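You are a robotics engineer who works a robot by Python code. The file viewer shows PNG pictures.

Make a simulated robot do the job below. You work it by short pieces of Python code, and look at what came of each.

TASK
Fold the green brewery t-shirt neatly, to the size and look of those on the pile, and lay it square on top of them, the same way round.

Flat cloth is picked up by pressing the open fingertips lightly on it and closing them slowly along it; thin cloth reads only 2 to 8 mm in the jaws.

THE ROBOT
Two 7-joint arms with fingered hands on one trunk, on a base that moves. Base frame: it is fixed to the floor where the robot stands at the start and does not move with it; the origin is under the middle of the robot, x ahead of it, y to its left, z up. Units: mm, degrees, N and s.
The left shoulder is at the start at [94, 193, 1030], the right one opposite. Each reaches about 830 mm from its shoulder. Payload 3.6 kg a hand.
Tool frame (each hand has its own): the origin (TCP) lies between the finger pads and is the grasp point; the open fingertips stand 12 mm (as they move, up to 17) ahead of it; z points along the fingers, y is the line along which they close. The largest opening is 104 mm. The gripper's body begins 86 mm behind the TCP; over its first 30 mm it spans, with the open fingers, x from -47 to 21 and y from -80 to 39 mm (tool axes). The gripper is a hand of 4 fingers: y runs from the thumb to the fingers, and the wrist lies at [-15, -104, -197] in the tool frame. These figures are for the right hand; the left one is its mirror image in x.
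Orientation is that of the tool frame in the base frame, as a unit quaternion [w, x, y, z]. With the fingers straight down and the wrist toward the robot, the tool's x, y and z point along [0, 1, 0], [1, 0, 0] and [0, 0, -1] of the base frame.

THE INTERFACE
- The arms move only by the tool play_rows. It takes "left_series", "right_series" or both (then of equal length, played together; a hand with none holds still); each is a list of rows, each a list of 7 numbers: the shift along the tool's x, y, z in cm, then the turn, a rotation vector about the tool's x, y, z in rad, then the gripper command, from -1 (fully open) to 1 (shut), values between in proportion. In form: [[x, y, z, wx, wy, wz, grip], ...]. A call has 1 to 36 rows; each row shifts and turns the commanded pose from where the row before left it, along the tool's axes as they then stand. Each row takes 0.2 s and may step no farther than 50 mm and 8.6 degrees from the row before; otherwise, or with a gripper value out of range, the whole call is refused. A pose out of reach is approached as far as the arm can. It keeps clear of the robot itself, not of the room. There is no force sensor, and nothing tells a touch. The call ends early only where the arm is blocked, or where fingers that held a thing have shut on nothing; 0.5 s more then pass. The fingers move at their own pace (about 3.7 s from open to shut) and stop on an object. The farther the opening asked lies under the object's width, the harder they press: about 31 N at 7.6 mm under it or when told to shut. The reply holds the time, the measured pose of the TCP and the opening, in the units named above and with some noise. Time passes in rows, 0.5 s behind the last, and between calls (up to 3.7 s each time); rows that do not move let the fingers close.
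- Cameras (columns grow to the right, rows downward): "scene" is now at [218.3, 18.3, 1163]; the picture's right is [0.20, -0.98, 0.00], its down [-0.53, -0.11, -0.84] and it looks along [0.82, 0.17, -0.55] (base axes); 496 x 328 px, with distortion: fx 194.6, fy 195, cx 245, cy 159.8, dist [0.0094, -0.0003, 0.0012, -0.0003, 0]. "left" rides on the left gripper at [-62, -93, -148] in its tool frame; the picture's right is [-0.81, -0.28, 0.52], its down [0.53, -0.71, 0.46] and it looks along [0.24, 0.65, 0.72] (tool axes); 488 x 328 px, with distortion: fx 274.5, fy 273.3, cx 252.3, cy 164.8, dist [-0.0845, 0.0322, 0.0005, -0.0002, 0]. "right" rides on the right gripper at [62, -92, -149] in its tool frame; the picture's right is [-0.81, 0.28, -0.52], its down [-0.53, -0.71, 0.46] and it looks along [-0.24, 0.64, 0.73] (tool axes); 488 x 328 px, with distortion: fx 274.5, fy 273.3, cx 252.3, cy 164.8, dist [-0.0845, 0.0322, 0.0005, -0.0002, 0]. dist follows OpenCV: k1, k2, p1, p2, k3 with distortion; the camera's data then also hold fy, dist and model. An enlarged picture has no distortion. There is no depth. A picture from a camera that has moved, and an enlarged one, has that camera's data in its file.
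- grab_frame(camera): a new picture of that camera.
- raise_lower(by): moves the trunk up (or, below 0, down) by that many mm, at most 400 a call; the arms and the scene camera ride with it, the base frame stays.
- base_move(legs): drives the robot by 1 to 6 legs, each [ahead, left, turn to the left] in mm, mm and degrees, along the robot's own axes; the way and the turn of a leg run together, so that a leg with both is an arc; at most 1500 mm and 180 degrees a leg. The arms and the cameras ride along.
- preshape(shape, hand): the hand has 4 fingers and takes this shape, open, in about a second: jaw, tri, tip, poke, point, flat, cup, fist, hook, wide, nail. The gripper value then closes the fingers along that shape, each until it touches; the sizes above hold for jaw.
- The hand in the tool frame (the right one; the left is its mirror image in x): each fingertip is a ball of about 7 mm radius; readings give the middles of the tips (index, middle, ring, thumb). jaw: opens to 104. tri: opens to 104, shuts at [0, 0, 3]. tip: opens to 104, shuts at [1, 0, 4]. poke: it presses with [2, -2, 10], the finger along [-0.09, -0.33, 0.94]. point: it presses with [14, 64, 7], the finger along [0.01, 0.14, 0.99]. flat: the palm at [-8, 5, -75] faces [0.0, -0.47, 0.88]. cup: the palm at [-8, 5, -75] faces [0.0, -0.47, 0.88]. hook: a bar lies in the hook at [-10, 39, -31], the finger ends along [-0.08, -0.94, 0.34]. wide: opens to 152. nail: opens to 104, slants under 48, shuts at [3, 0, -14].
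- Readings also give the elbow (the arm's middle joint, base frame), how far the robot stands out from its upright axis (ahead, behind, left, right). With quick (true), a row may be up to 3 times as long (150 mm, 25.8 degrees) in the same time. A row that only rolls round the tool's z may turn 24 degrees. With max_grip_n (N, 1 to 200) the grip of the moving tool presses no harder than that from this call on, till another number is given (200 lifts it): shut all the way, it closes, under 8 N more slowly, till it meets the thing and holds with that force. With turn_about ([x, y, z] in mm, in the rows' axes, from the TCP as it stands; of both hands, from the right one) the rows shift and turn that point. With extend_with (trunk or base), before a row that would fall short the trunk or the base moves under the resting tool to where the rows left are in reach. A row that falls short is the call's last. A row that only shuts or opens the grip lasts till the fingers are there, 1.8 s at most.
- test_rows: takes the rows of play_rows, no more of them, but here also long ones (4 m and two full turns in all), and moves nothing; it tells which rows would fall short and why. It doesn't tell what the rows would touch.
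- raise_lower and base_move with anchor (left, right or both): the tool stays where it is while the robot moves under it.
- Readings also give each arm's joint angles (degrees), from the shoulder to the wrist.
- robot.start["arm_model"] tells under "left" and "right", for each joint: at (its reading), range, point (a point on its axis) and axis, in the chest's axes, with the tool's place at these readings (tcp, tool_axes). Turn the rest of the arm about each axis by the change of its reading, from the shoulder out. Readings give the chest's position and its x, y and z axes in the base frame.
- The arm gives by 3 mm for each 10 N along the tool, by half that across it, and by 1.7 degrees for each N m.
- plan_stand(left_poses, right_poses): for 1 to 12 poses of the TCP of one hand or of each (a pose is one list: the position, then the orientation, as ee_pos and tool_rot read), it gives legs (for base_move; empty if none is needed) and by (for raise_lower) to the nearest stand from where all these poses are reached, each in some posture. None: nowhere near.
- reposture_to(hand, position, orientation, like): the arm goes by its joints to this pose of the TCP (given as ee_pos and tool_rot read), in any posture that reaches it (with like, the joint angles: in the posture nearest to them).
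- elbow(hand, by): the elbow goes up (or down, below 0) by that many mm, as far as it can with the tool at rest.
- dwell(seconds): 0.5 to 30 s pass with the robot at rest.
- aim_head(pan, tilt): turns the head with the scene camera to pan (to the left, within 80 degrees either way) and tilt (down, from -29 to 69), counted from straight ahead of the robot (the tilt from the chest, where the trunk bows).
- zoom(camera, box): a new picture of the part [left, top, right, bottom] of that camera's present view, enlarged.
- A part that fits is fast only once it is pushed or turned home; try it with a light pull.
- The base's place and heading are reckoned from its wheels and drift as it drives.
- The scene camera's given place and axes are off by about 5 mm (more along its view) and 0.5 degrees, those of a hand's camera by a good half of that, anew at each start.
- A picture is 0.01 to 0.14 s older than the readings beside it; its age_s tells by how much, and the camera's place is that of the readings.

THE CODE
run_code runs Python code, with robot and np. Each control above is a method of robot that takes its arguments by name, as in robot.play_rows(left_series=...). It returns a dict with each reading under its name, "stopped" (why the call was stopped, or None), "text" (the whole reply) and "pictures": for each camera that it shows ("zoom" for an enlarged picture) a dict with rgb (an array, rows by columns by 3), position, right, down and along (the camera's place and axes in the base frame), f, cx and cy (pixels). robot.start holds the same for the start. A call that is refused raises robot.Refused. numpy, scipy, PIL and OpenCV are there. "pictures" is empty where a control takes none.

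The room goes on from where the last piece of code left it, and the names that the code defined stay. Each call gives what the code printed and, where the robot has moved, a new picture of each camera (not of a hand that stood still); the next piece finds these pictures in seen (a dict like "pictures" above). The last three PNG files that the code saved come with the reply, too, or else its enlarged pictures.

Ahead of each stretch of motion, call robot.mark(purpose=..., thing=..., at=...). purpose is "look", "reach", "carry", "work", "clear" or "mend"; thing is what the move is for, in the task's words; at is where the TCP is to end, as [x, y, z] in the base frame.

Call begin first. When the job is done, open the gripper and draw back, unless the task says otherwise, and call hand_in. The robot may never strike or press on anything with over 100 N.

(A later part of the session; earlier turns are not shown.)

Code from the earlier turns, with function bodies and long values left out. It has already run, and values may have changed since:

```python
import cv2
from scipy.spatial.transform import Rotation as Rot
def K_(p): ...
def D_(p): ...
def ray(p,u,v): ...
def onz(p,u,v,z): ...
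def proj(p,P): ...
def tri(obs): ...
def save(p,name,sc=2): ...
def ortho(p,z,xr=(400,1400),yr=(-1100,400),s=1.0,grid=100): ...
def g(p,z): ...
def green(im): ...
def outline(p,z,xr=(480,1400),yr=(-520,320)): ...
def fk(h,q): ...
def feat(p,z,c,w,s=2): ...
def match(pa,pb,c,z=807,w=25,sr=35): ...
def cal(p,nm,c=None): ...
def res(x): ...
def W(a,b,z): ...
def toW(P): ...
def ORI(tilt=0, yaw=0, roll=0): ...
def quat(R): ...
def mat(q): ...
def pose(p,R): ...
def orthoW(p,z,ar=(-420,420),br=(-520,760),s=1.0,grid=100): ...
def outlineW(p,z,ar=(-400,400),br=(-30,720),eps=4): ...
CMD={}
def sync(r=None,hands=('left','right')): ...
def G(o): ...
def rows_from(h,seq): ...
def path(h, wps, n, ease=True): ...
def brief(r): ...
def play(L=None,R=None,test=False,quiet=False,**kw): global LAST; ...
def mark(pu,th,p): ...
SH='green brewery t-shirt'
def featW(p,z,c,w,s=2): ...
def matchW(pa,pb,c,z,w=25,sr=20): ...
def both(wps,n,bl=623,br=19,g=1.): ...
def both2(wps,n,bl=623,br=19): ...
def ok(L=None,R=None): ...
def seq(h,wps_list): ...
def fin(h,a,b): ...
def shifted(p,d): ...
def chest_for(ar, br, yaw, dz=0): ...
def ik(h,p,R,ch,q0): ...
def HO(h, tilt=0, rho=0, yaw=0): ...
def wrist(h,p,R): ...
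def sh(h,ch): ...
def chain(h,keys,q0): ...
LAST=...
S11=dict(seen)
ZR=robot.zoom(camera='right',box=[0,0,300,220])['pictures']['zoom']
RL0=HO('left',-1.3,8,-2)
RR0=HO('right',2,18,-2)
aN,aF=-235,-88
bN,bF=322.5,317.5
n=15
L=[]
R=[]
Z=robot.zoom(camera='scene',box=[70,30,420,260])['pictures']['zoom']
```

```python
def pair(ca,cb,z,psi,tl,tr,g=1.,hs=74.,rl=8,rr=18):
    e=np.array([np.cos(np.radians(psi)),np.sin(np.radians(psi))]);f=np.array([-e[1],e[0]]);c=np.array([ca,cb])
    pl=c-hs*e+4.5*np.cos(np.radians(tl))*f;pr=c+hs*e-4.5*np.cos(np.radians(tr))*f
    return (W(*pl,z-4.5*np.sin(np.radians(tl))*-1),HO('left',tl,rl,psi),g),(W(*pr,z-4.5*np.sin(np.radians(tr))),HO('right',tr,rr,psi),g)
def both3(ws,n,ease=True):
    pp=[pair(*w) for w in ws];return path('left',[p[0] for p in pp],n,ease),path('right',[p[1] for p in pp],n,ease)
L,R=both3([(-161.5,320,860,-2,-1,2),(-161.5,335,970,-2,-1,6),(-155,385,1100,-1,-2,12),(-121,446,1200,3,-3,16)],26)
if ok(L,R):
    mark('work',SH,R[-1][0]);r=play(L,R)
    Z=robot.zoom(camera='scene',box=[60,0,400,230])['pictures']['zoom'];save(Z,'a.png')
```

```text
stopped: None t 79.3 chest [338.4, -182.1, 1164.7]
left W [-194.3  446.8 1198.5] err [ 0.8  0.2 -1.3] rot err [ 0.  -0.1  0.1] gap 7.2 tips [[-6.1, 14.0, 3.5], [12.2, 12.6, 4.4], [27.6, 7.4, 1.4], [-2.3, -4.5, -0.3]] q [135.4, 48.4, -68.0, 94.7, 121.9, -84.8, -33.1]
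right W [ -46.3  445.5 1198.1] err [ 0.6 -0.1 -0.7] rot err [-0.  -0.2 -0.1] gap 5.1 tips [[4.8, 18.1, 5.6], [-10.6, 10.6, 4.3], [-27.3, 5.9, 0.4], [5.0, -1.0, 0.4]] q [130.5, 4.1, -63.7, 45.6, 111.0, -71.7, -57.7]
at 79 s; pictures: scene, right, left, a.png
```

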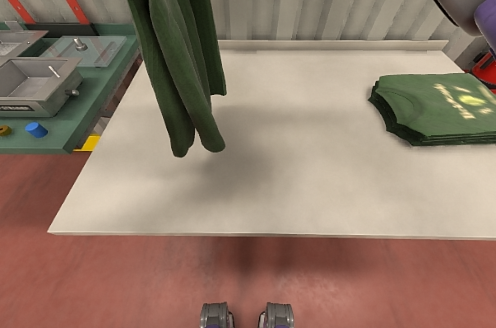

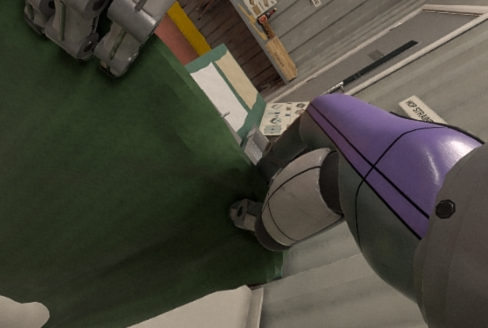

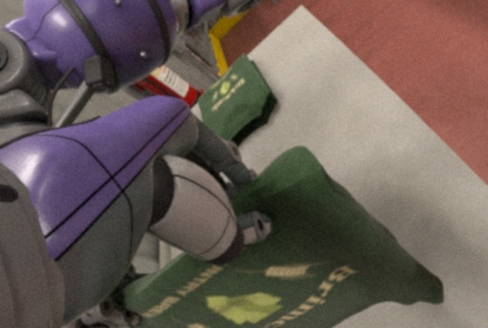

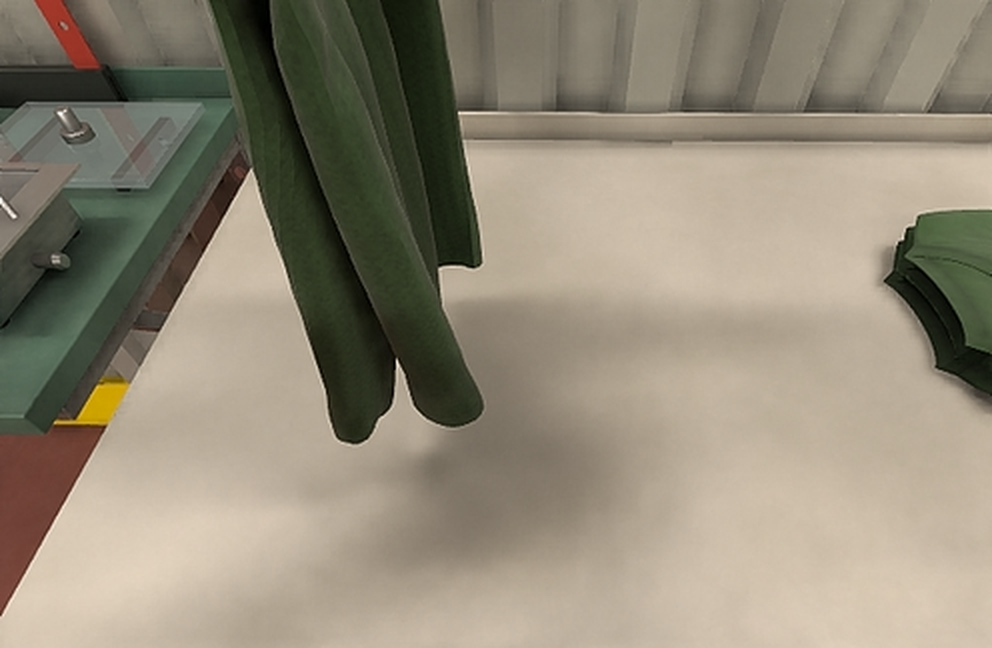

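```python
S12=dict(seen);sc=cal(S12['scene'],'scene');lc=cal(S12['left'],'left');rc=cal(S12['right'],'right')
for nm,uv in(('collar near',(180,157)),('hem near',(215,152)),('hem far',(226,94))):
    print(nm,[toW(onz(sc,*uv,z)).round(0) for z in(860,880,900)])
X,e=tri([(sc,178,156),(lc,442,298)]);print(toW(X),e)
print('hem near from right',[toW(onz(rc,48,318,z)).round(0) for z in (880,900)])
save(robot.zoom(camera='left',box=[100,130,488,328])['pictures']['zoom'],'a.png')
save(robot.zoom(camera='right',box=[0,60,330,328])['pictures']['zoom'],'b.png')
save(robot.zoom(camera='left',box=[180,40,300,160])['pictures']['zoom'],'c.png',1.5)
```

```text
collar near [array([-222.,  496.,  860.]), array([-235.,  488.,  880.]), array([-249.,  480.,  900.])]
hem near [array([-206.,  411.,  860.]), array([-220.,  407.,  880.]), array([-235.,  403.,  900.])]
hem far [array([ 22., 398., 860.]), array([ -4., 395., 880.]), array([-30., 391., 900.])]
[-240.196  491.451  888.12 ] [np.float64(1.1800443063181751), np.float64(2.528232659444187)]
hem near from right [array([-32., 438., 880.]), array([-37., 432., 900.])]
at 83 s; pictures: a.png, b.png, c.png
```

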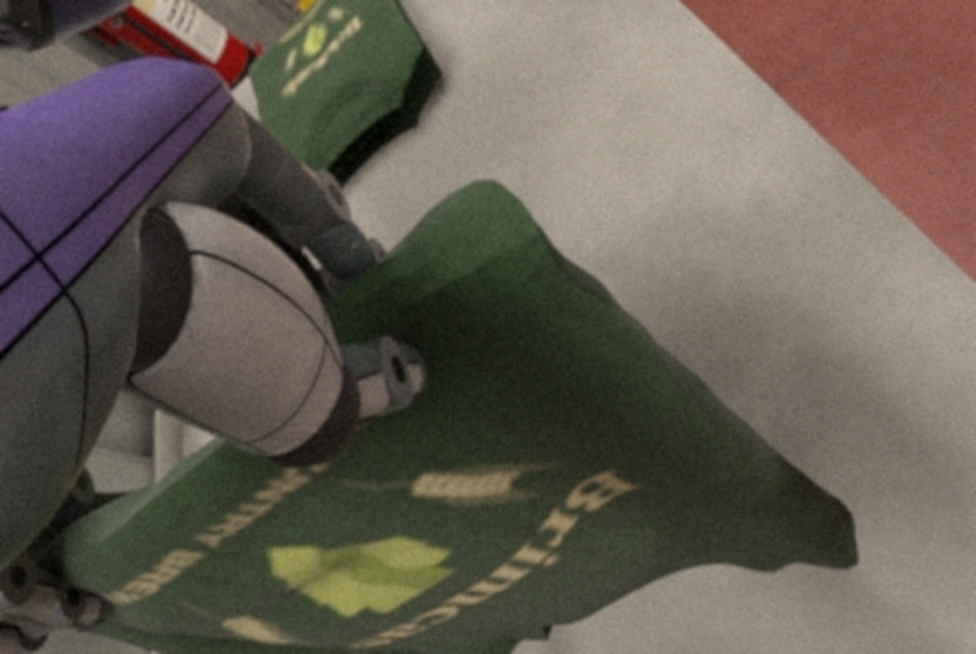

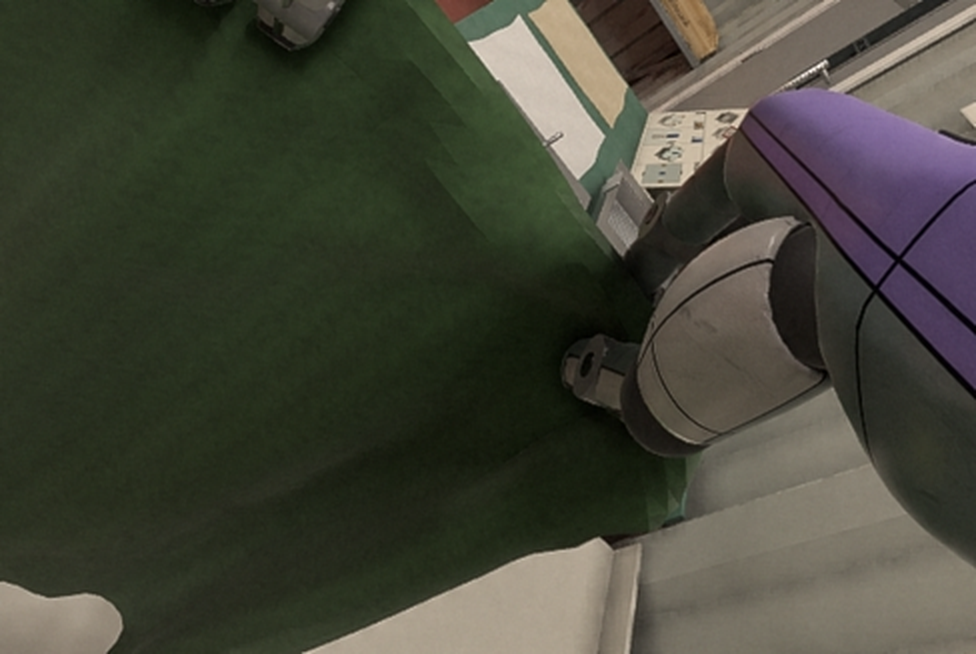

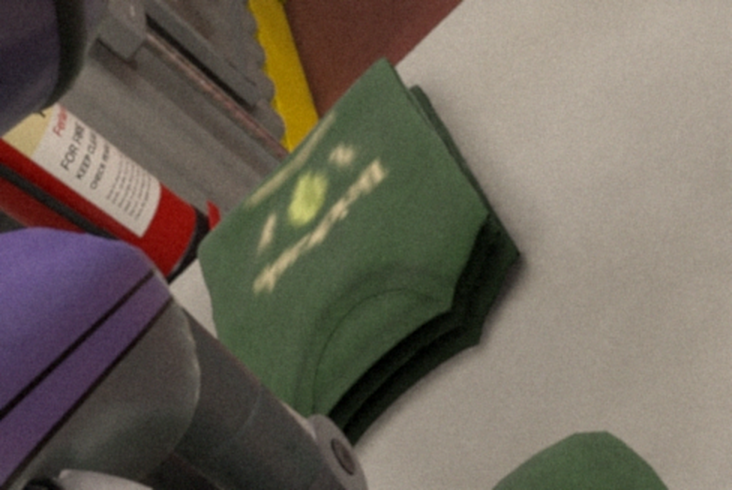

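```python
def rebase(r0,r1):
    x0,y0,h0=r0['robot x, y, heading'];x1,y1,h1=r1['robot x, y, heading'];Rz=Rot.from_euler('z',h1-h0,degrees=True).as_matrix()
    for h in CMD:
        CMD[h][0]=Rz@(CMD[h][0]-[x0,y0,0])+[x1,y1,0];CMD[h][1]=Rz@CMD[h][1]
bx,by,bh=LAST['robot x, y, heading'];d=W(-547,-200,0)-[bx,by,0];d=Rot.from_euler('z',-bh,degrees=True).as_matrix()@d
print(d)
mark('carry',SH,W(70,-82,1198))
r0=LAST;r=robot.base_move(legs=[[float(d[0]),float(d[1]),0.]]);LAST=r;rebase(r0,r);brief(r);print(toW([*r['robot x, y, heading'][:2],0]),r['robot x, y, heading'])
Z=robot.zoom(camera='scene',box=[130,40,430,240])['pictures']['zoom'];save(Z,'a.png')
```

```text
[ 115.659 -526.636    0.   ]
stopped: None t 88.8 chest [511.9, -689.6, 1164.7]
left W [ -79.9  -79.  1199.1] err [ 2.4 -0.  -0.7] rot err [ 0.  -0.1  0.2] gap 5.7 tips [[-5.5, 14.4, 4.6], [12.0, 10.5, 4.2], [28.3, 6.8, 1.2], [-2.3, -4.5, -0.3]] q [135.5, 48.3, -68.0, 94.7, 121.8, -84.8, -33.0]
right W [  68.2  -80.6 1198.1] err [ 2.2 -0.2 -0.7] rot err [-0.  -0.3 -0.1] gap 5.1 tips [[4.8, 18.1, 5.6], [-10.6, 10.6, 4.3], [-27.3, 5.9, 0.4], [5.0, -1.0, 0.4]] q [130.5, 4.1, -63.7, 45.8, 110.9, -71.6, -57.6]
[-550.954 -198.39     0.   ] [456.0, -695.4, 6.6]
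at 89 s; pictures: scene, right, left, a.png
```

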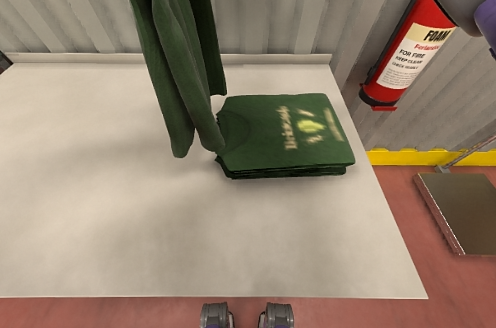

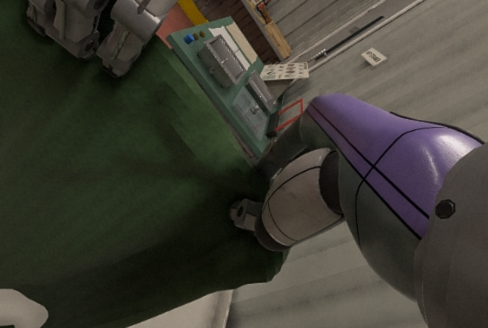

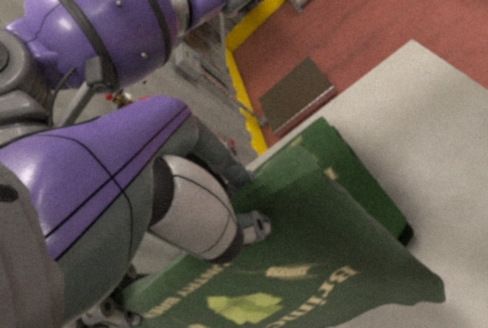

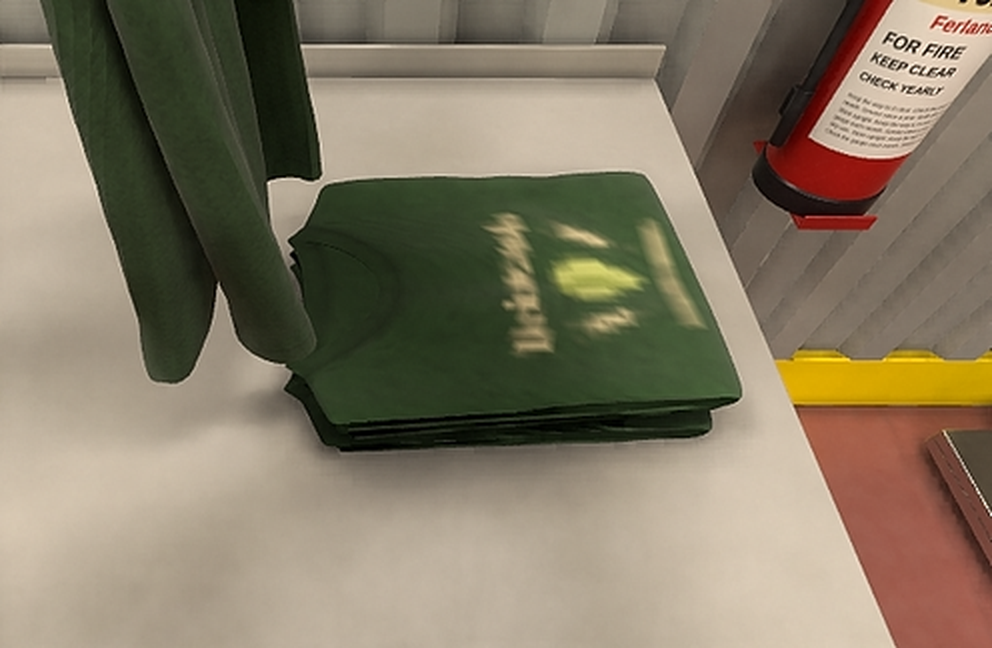

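```python
S13=dict(seen);Z13=robot.zoom(camera='scene',box=[200,80,370,192])['pictures']['zoom'];sc=cal(S13['scene'],'scene')
print('table',[toW(onz(sc,u,v,800)).round(0) for u,v in((100,297),(427,298),(329,64))],'before',[toW(onz(cal(S12['scene'],'scene'),u,v,800)).round(0) for u,v in((250,235),(480,238),(443,51))])
save(np.hstack([orthoW(cal(Z13,'scene'),z,(-200,200),(-500,-60),1.4,50) for z in(803,850)]),'a.png',1)
save(np.hstack([orthoW(cal(S12['left'],'left'),850,(-200,200),(-500,-60),1.4,50),orthoW(cal(S13['left'],'left'),850,(-200,200),(-500,-60),1.4,50)]),'b.png',1)
save(Z13,'c.png')
```

```text
table [array([-390.,   85.,  800.]), array([-386., -538.,  800.]), array([ 412., -537.,  800.])] before [array([-391.,  322.,  800.]), array([-388., -184.,  800.]), array([ 402., -535.,  800.])]
at 92 s; pictures: a.png, b.png, c.png
```

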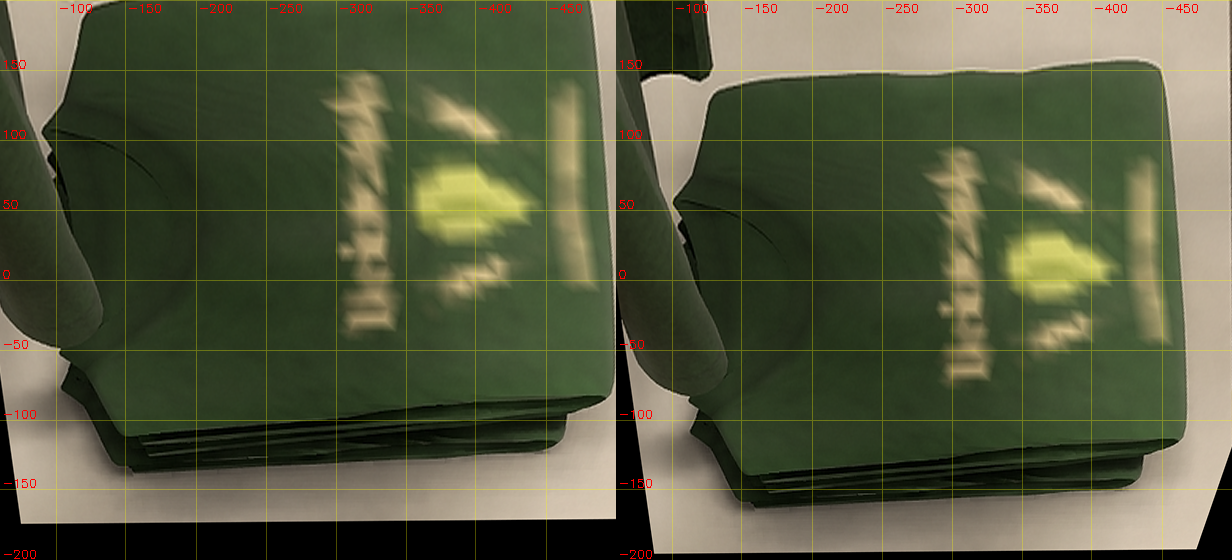

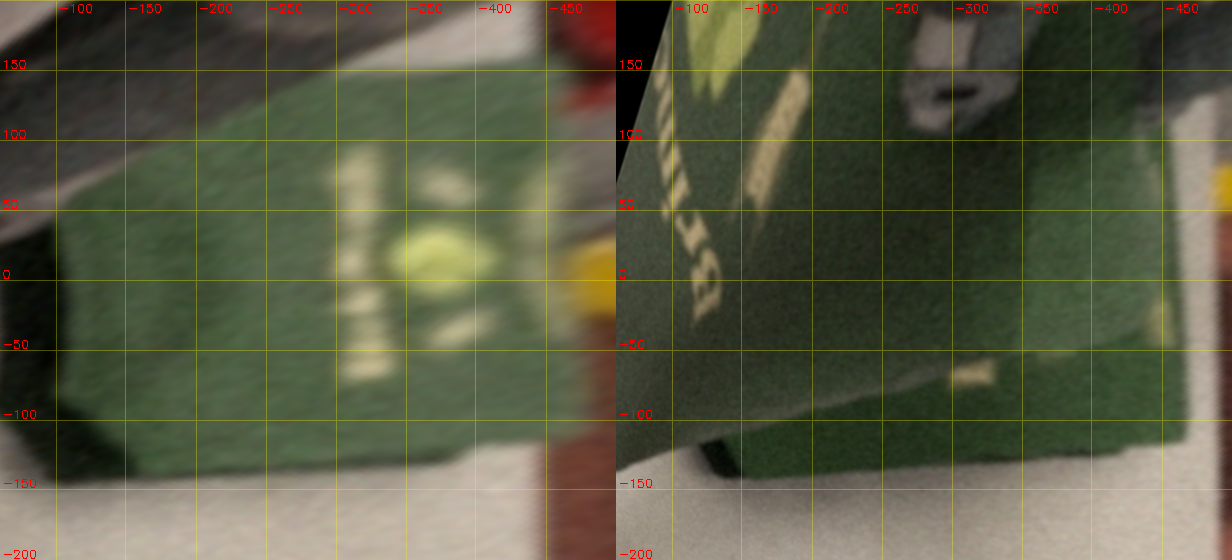

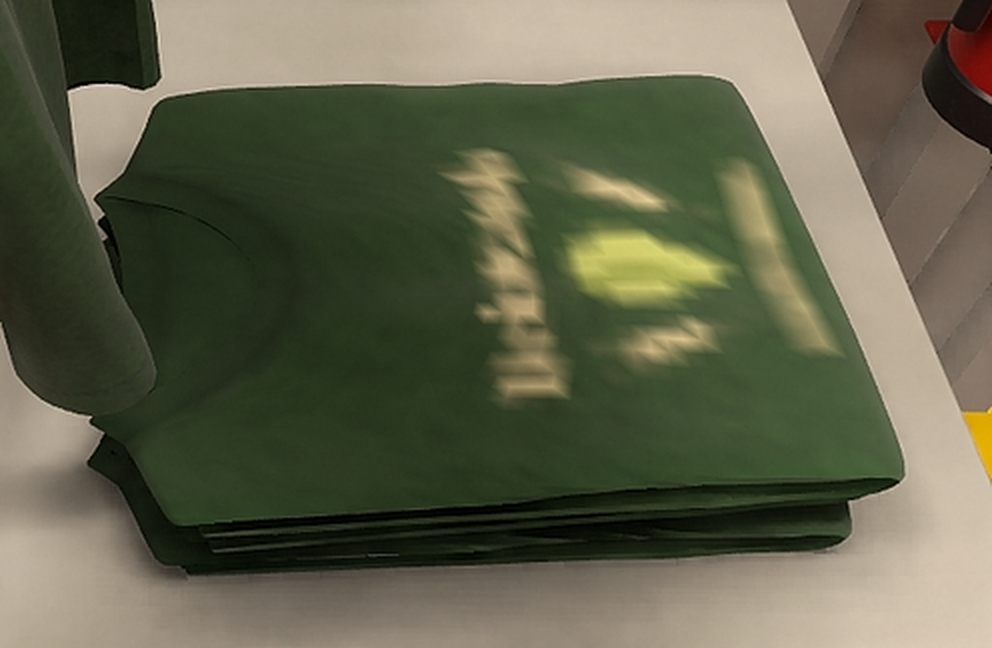

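```python
sync()
def ca(b): return 20-0.061*(b+458)
WP=[(ca(b),b,z,3.5,tl,tr) for b,z,tl,tr in[(-86,1156,-2,17),(-135,1140,0,18),(-185,1105,3,19),(-255,1040,8,21),(-330,968,13,22),(-395,910,18,23),(-432,877,20,24)]]
L,R=both3(WP,34);print(ok(L,R))
k=min(range(len(L)),key=lambda i:abs(toW(L[i][0])[2]-1085));print(k,toW(L[k][0]))
```

```text
right hand would fall short: row 33, 34 (row 33: the arm is stretched; short by 4.0 mm and 0.0 degrees; the last pose is in reach with the trunk moved by -50.0 mm; with extend_with the robot looks for a place from which the rows are in reach)
left fingertips at the last pose, as now bent (base frame): [[972.0, -883.0, 868.0], [989.0, -877.0, 873.0], [1004.0, -872.0, 879.0], [972.0, -866.0, 879.0]]
right fingertips at the last pose, as now bent (base frame): [[1112.0, -836.0, 877.0], [1129.0, -840.0, 880.0], [1146.0, -843.0, 886.0], [1117.0, -855.0, 874.0]]
False
13 [ -69.03  -213.876 1080.137]
at 92 s; pictures: scene
```

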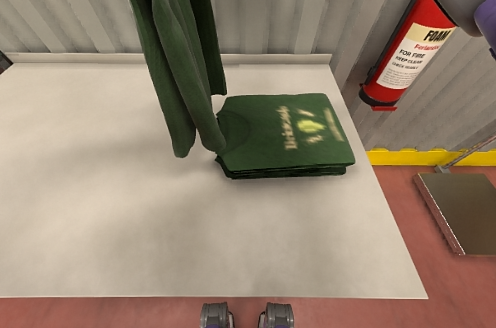

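```python
def mk(rr_end,tr_end):
    base=[(-86,1156,-2,17),(-135,1140,0,17),(-185,1105,3,18),(-255,1040,8,18),(-330,968,13,tr_end),(-395,910,18,tr_end),(-432,877,20,tr_end)]
    return [(ca(b),b,z,3.5,tl,tr,1.,74.,8,18+(rr_end-18)*i/6) for i,(b,z,tl,tr) in enumerate(base)]
for rr_,tr_ in((23,22),(25,22),(23,19)):
    WP=mk(rr_,tr_);ex=[(ca(-452),-452,895,3.5,16,tr_-4,1.,74.,8,rr_),(ca(-455),-455,940,3.5,8,tr_-10,1.,74.,8,rr_)]
    L,R=both3(WP+ex,36);print(rr_,tr_,ok(L,R))
```

```text
23 22 True
25 22 True
23 19 True
at 92 s; pictures: scene
```

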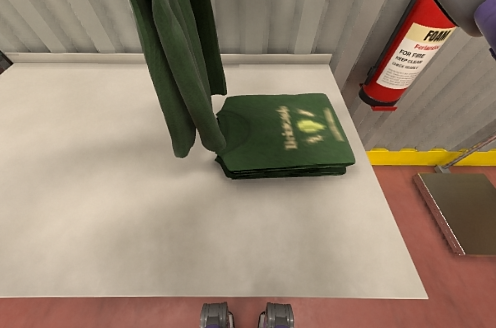

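```python
WP=mk(23,22);LL,RR=both3(WP,34)
mark('carry',SH,RR[-1][0])
r=play(LL[:14],RR[:14])
Z=robot.zoom(camera='scene',box=[130,40,400,220])['pictures']['zoom'];save(Z,'a.png')
```

```text
stopped: None t 94.9 chest [512.1, -689.5, 1164.2]
left W [ -69.3 -213.8 1079.7] err [-0.3  0.  -0.4] rot err [ 0.  -0.1  0.2] gap 5.2 tips [[-6.1, 12.6, 4.6], [12.0, 10.5, 4.2], [28.3, 6.8, 1.2], [-2.3, -4.5, -0.3]] q [130.1, 30.7, -80.1, 100.5, 103.7, -70.5, -16.9]
right W [  78.6 -212.6 1079.4] err [-0.6 -0.5 -0.3] rot err [-0.1  0.2 -0.1] gap 5.1 tips [[4.8, 18.1, 5.6], [-10.6, 10.6, 4.3], [-27.3, 5.9, 0.4], [5.0, -1.0, 0.4]] q [112.2, 26.8, -60.3, 67.0, 112.4, -69.0, -68.6]
at 95 s; pictures: scene, right, left, a.png
```

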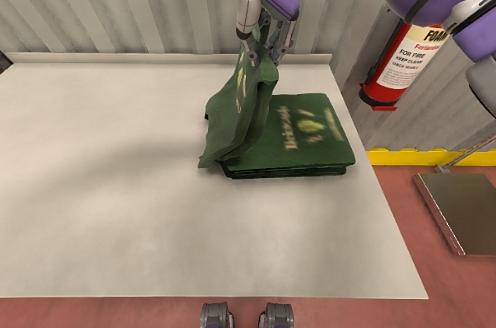

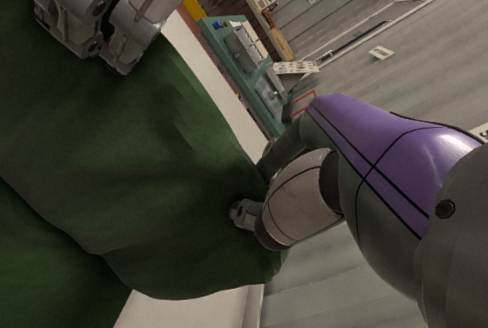

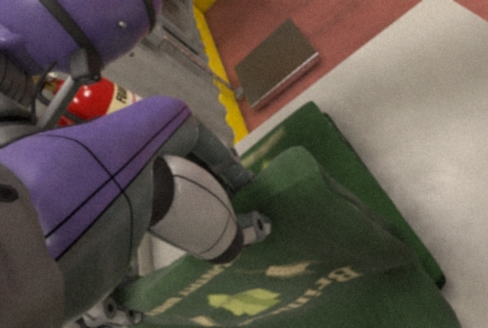

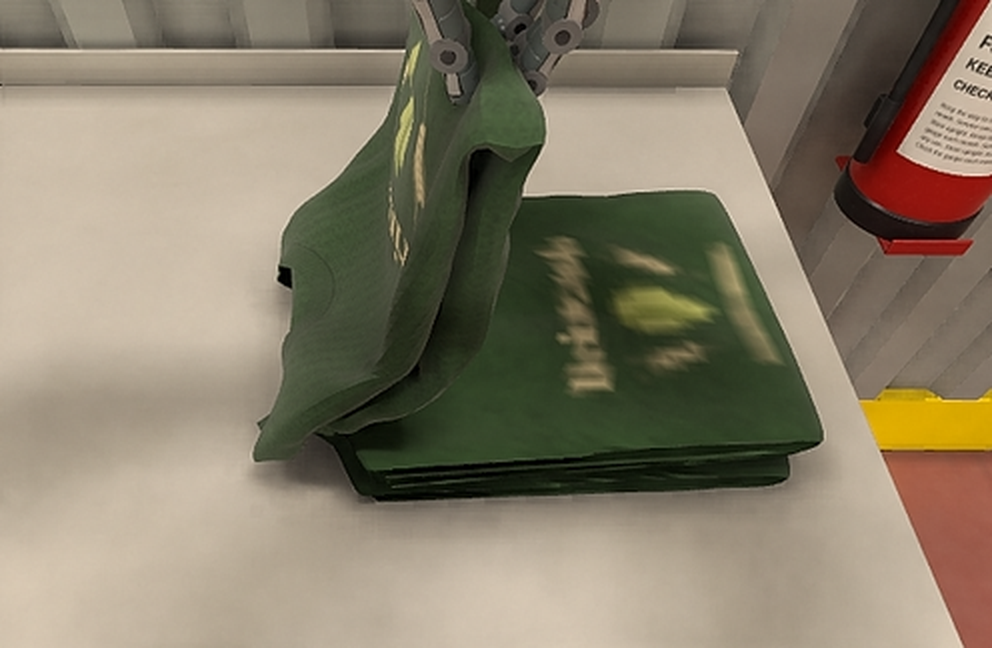

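```python
print(toW(LL[29][0]))
r=play(LL[14:30],RR[14:30])
Z=robot.zoom(camera='scene',box=[170,60,400,213])['pictures']['zoom'];save(Z,'a.png')
save(orthoW(cal(Z,'scene'),858,(-200,200),(-500,-20),1.4,50),'b.png',1)
```

```text
[ -57.502 -402.86   904.644]
stopped: None t 99.1 chest [512.1, -689.6, 1164.2]
left W [ -57.6 -403.3  904.2] err [-0.1 -0.5 -0.4] rot err [ 0.1 -0.1  0.1] gap 4.2 tips [[-4.2, 12.8, 4.0], [12.6, 10.5, 2.3], [26.6, 5.7, 1.0], [-2.0, -6.1, 2.1]] q [117.1, -11.7, -93.2, 63.3, 85.4, -66.9, -11.9]
right W [  89.2 -403.1  901.6] err [-1.6 -0.4  0.5] rot err [-0.1  0.3  0.2] gap 4.9 tips [[4.8, 18.1, 5.6], [-11.7, 10.4, 4.4], [-27.7, 4.9, -0.1], [5.0, -1.0, 0.4]] q [93.7, 36.0, -52.0, 43.7, 121.3, -80.9, -110.6]
at 99 s; pictures: scene, right, left, a.png, b.png
```

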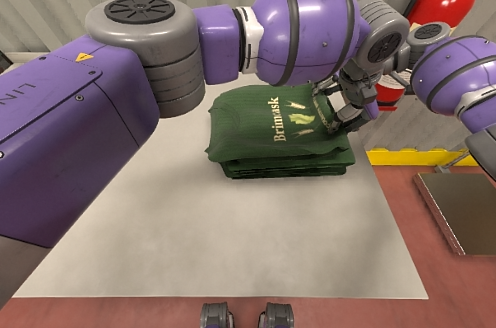

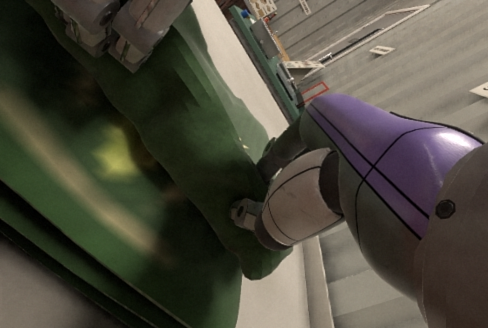

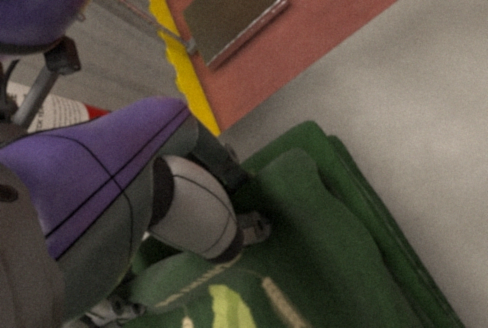

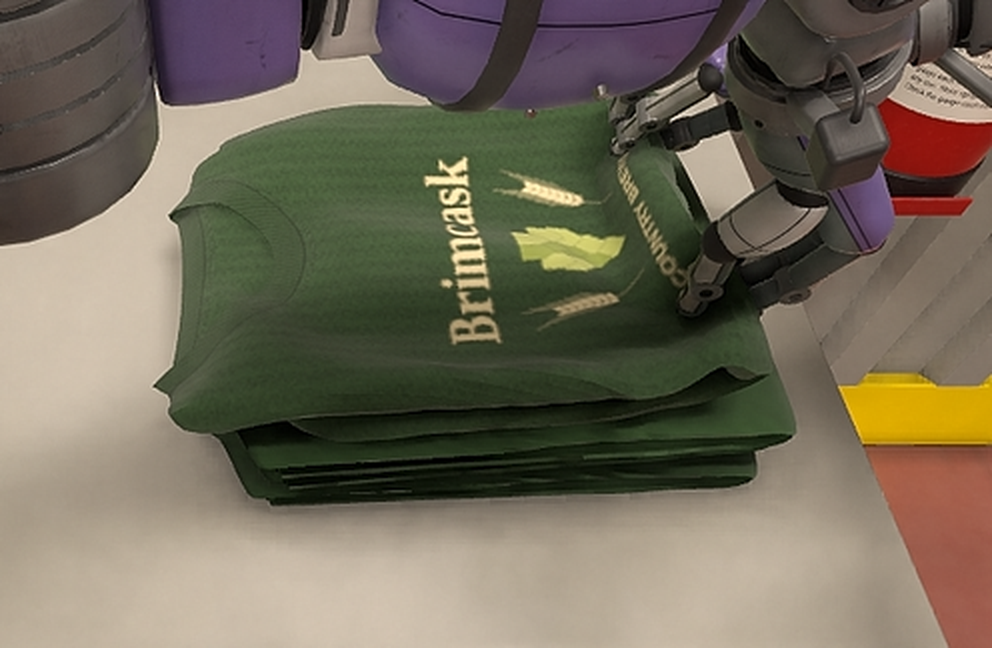

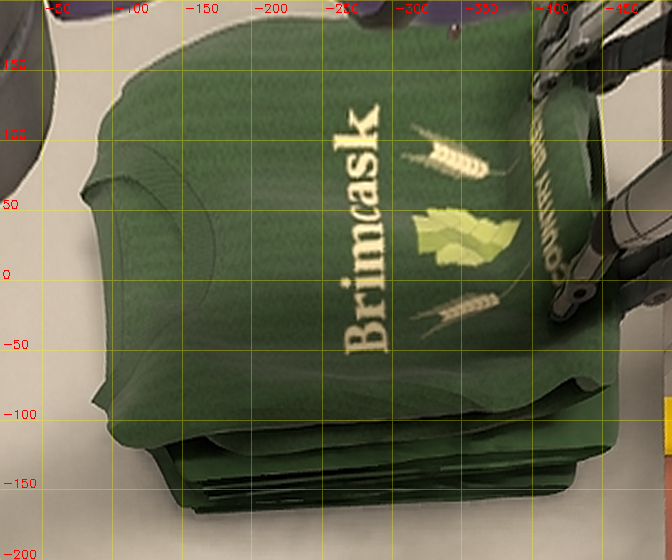

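```python
L,R=both3([(ca(-422),-422,890,3.5,20,22,1.,74.,8,23),(ca(-434),-434,877,3.5,21,22,1.,74.,8,23)],6)
if ok(L,R):
    r=play(L,R)
    Z=robot.zoom(camera='scene',box=[170,60,400,213])['pictures']['zoom'];save(Z,'a.png')
    save(orthoW(cal(Z,'scene'),865,(-200,200),(-500,-20),1.4,50),'b.png',1)
    save(robot.zoom(camera='right',box=[0,0,330,328])['pictures']['zoom'],'c.png')
```

```text
stopped: None t 101.2 chest [511.2, -688.6, 1164.3]
left W [ -56.  -433.1  880.5] err [-0.4  1.2  1.9] rot err [-0.2 -0.2 -0.1] gap 3.8 tips [[-4.5, 12.3, 4.4], [11.8, 11.0, 3.8], [26.6, 5.7, 1.0], [-2.0, -6.1, 2.1]] q [113.9, -21.8, -94.1, 47.7, 85.0, -67.4, -17.2]
right W [  91.4 -431.7  878.8] err [-1.3  2.   3.5] rot err [-0.3 -0.1 -0.1] gap 4.9 tips [[3.0, 17.9, 5.6], [-11.7, 10.4, 4.4], [-27.7, 4.9, -0.1], [5.7, 0.0, 0.0]] q [95.1, 32.6, -50.9, 29.5, 120.7, -86.3, -120.9]
at 101 s; pictures: scene, right, left, a.png, b.png, c.png
```

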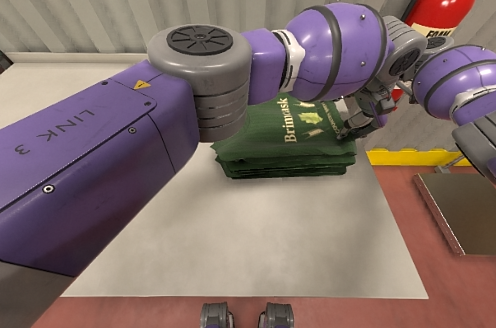

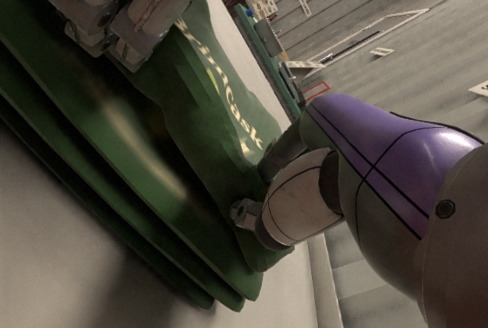

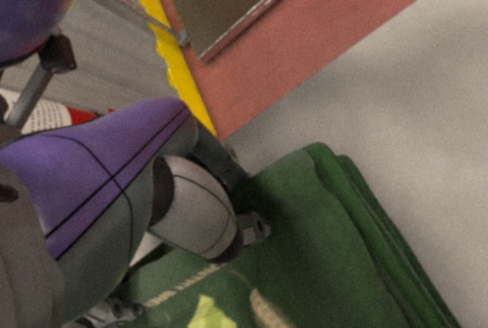

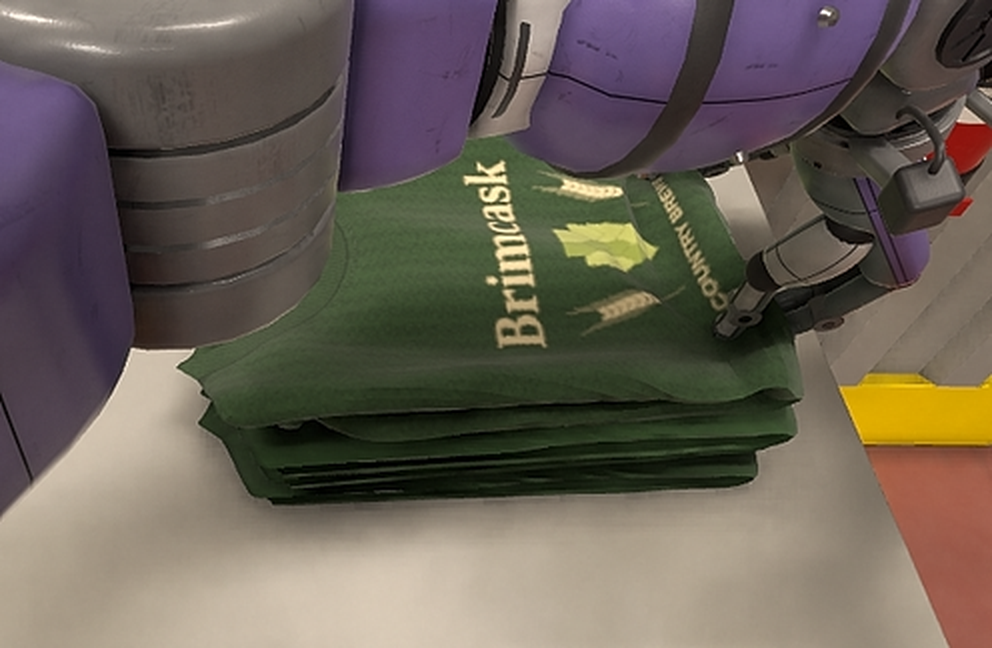

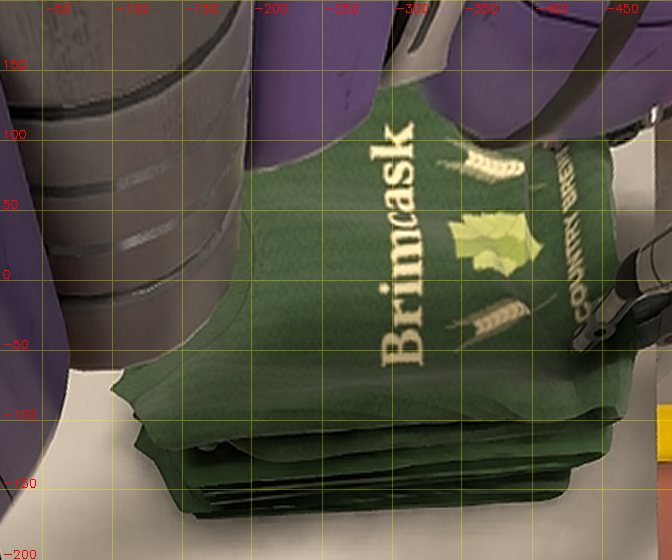

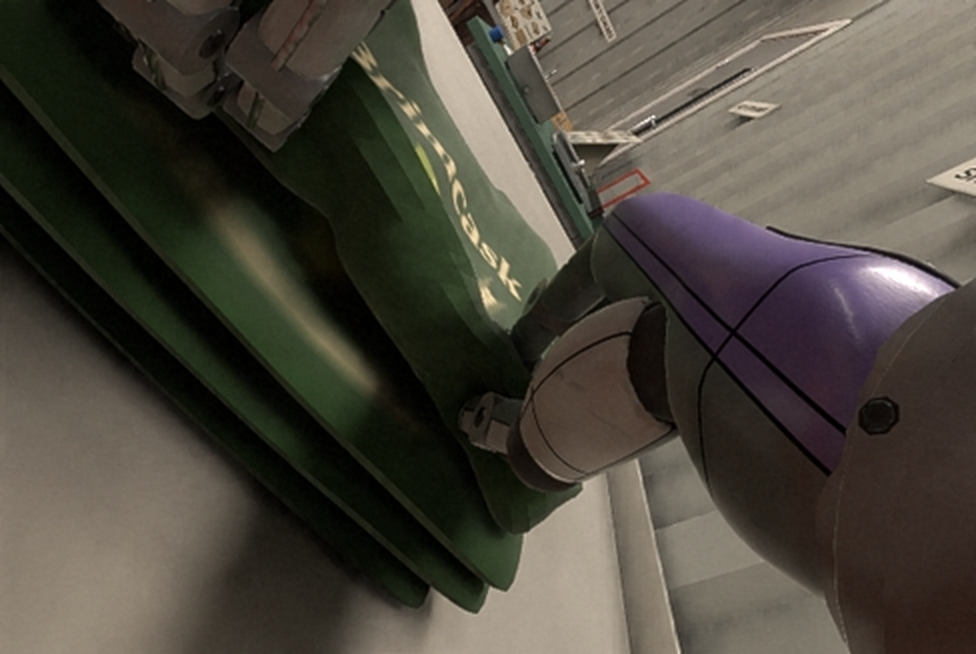

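```python
L=[];R=[]
for i,o in enumerate((16,22,28,34,38)):
    l,r_=pair(ca(-434),-434.5-1.0*i,878+.8*i,3.5,20-i,22-.5*i,G(o),74.,8,23);L.append(l);R.append(r_)
c={h:list(CMD[h]) for h in CMD};CMD['left']=list(L[-1]);CMD['right']=list(R[-1])
L2,R2=both3([(19,-449,893,3.5,10,17,G(42),74.,8,23),(16,-452,915,3.5,5,13,G(46),75.,8,23),(5,-448,960,3.5,0,8,G(55),78.,8,22)],8);CMD.update(c)
L+=L2;R+=R2
if ok(L,R):
    mark('clear',SH,R[-1][0]);r=play(L,R)
    Z=robot.zoom(camera='scene',box=[170,60,400,213])['pictures']['zoom'];save(Z,'a.png')
    save(robot.zoom(camera='right',box=[0,40,330,328])['pictures']['zoom'],'c.png')
```

```text
stopped: None t 104.3 chest [512.0, -689.5, 1163.9]
left W [ -72.8 -448.6  960. ] err [ 0.3 -0.3  0. ] rot err [-0.   0.1 -0. ] gap 53.4 tips [[-6.1, 34.4, 3.9], [10.7, 33.8, 4.0], [28.3, 34.3, -0.8], [-0.1, -34.9, 2.3]] q [116.8, -5.9, -86.2, 74.5, 83.5, -55.6, -8.2]
right W [  82.3 -447.8  959.9] err [-0.9 -0.1  0.5] rot err [ 0.  -0.1  0. ] gap 54.2 tips [[5.9, 34.2, 3.7], [-10.8, 34.3, 4.1], [-28.3, 33.9, 0.5], [-0.4, -34.3, 3.2]] q [100.4, 46.1, -56.9, 60.6, 112.9, -77.6, -94.7]
at 104 s; pictures: scene, right, left, a.png, c.png
```

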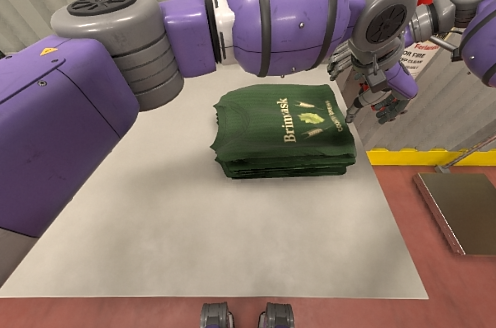

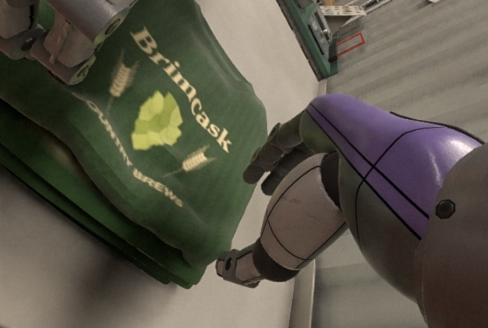

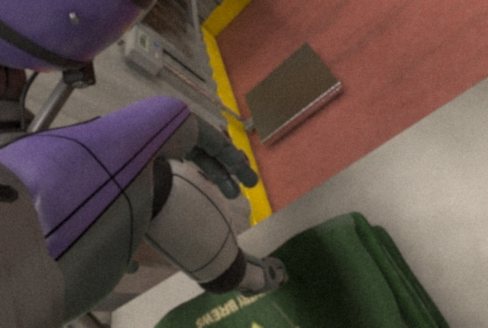

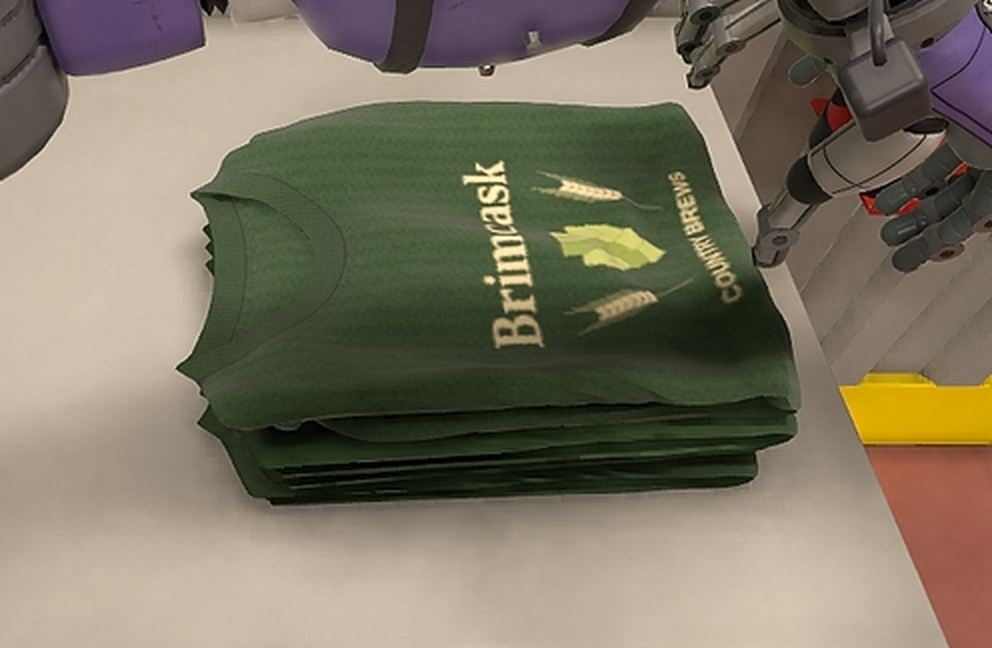

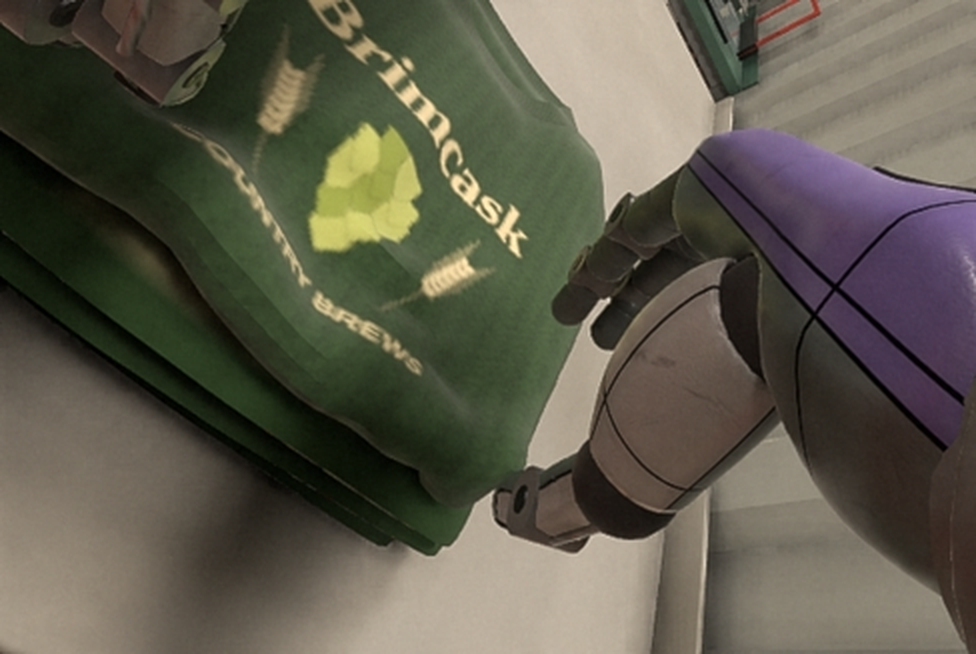

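```python
S14=dict(seen);Z14=Z;ZR14=robot.zoom(camera='right',box=[0,0,330,328])['pictures']['zoom']
a=cal(Z14,'scene');b=cal(ZR14,'right')
def featW2(p,z,c,w,s=2):
    im=orthoW(p,z,(c[0]-w,c[0]+w),(c[1]-w,c[1]+w),s,0).astype(np.float32);return cv2.GaussianBlur(im[...,0],(0,0),2)
for nm,uv in(('B',(518,333)),('m',(500,265)),('k',(485,175)),('hop',(605,246)),('earN',(620,305)),('earF',(590,187)),('TRY',(712,255)),('BREWS',(688,200))):
    best=[]
    for z in range(850,915,2):
        c=toW(onz(a,uv[0]/2,uv[1]/2,z));best.append((float(cv2.matchTemplate(featW2(b,z,c,18)[:72,:72],featW2(a,z,c,15)[:60,:60],cv2.TM_CCOEFF_NORMED).max()),z,c.round(0)))
    m=max(best,key=lambda t:t[0]);print(nm,round(m[0],2),m[2])
save(np.hstack([orthoW(cal(Z13,'scene'),850,(-200,200),(-500,-60),1.4,50),orthoW(a,875,(-200,200),(-500,-60),1.4,50)]),'a.png',1)
save(robot.zoom(camera='scene',box=[205,120,365,190])['pictures']['zoom'],'b.png')
save(robot.zoom(camera='left',box=[150,190,470,328])['pictures']['zoom'],'c.png')
```

```text
B 0.97 [ -60. -304.  876.]
m 0.94 [  -8. -298.  880.]
k 0.95 [  82. -298.  876.]
hop 0.75 [  14. -368.  876.]
earN 0.95 [ -37. -368.  876.]
earF 0.98 [  68. -367.  878.]
TRY 0.42 [ -10. -425.  892.]
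BREWS 0.62 [  51. -428.  882.]
at 104 s; pictures: a.png, b.png, c.png
```

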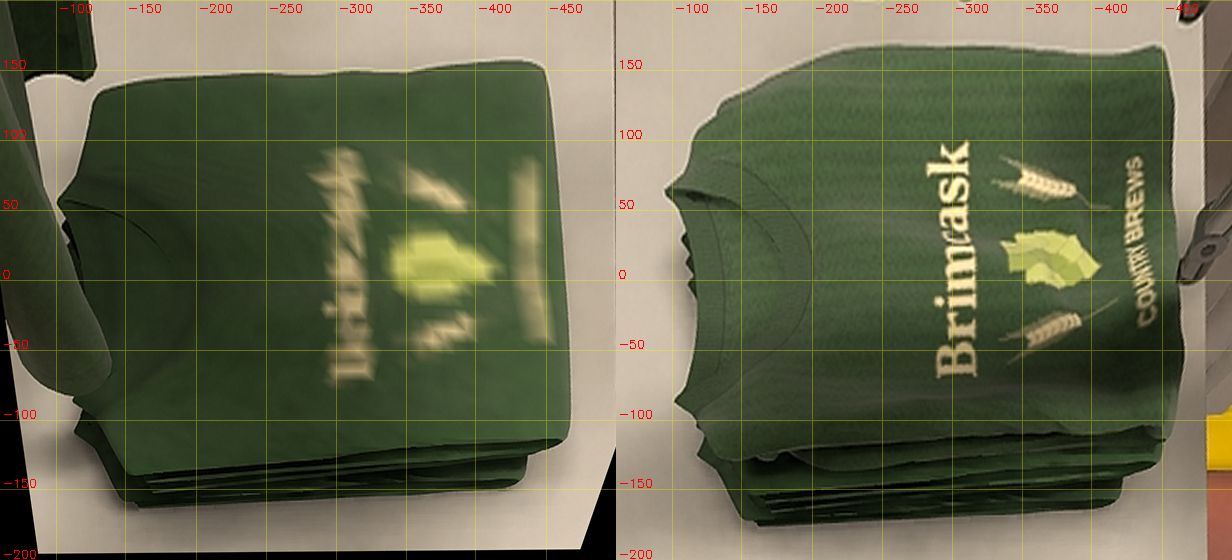

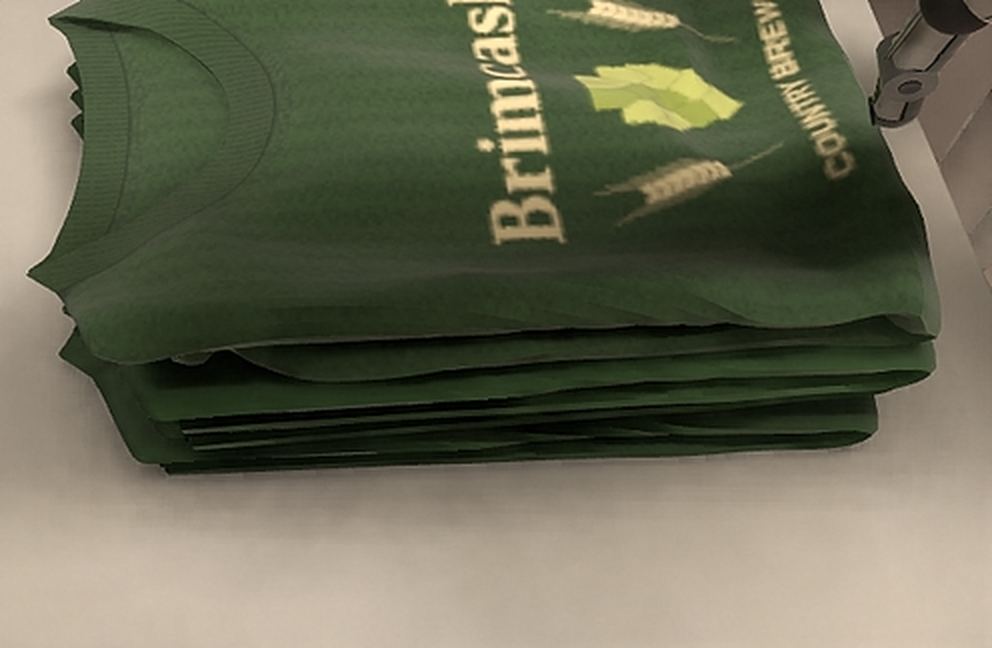

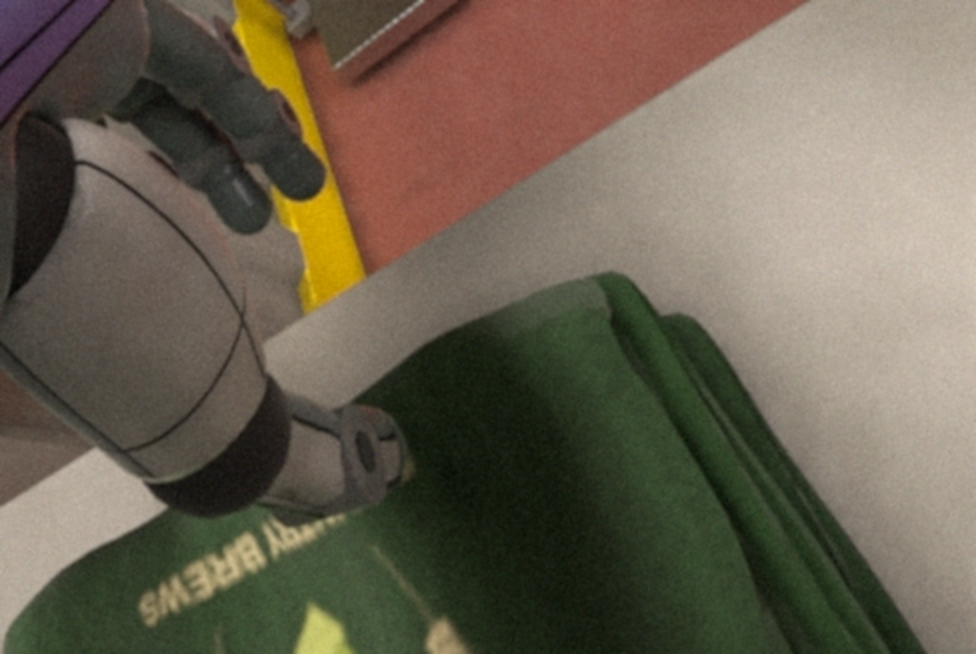

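```python
ZLt=robot.zoom(camera='left',box=[185,258,305,328])['pictures']['zoom']
ZRt=robot.zoom(camera='right',box=[20,70,240,290])['pictures']['zoom']
ZSt=robot.zoom(camera='scene',box=[285,85,375,170])['pictures']['zoom']
rows=[]
for z in (876,882,888,894):
    rows.append(np.vstack([orthoW(cal(p,n),z,(-70,110),(-480,-390),1.8,0) for p,n in((ZSt,'scene'),(ZRt,'right'),(ZLt,'left'))]))
save(np.hstack(rows),'a.png',1);save(ZRt,'b.png');save(ZSt,'c.png')
```

```text
at 104 s; pictures: a.png, b.png, c.png
```

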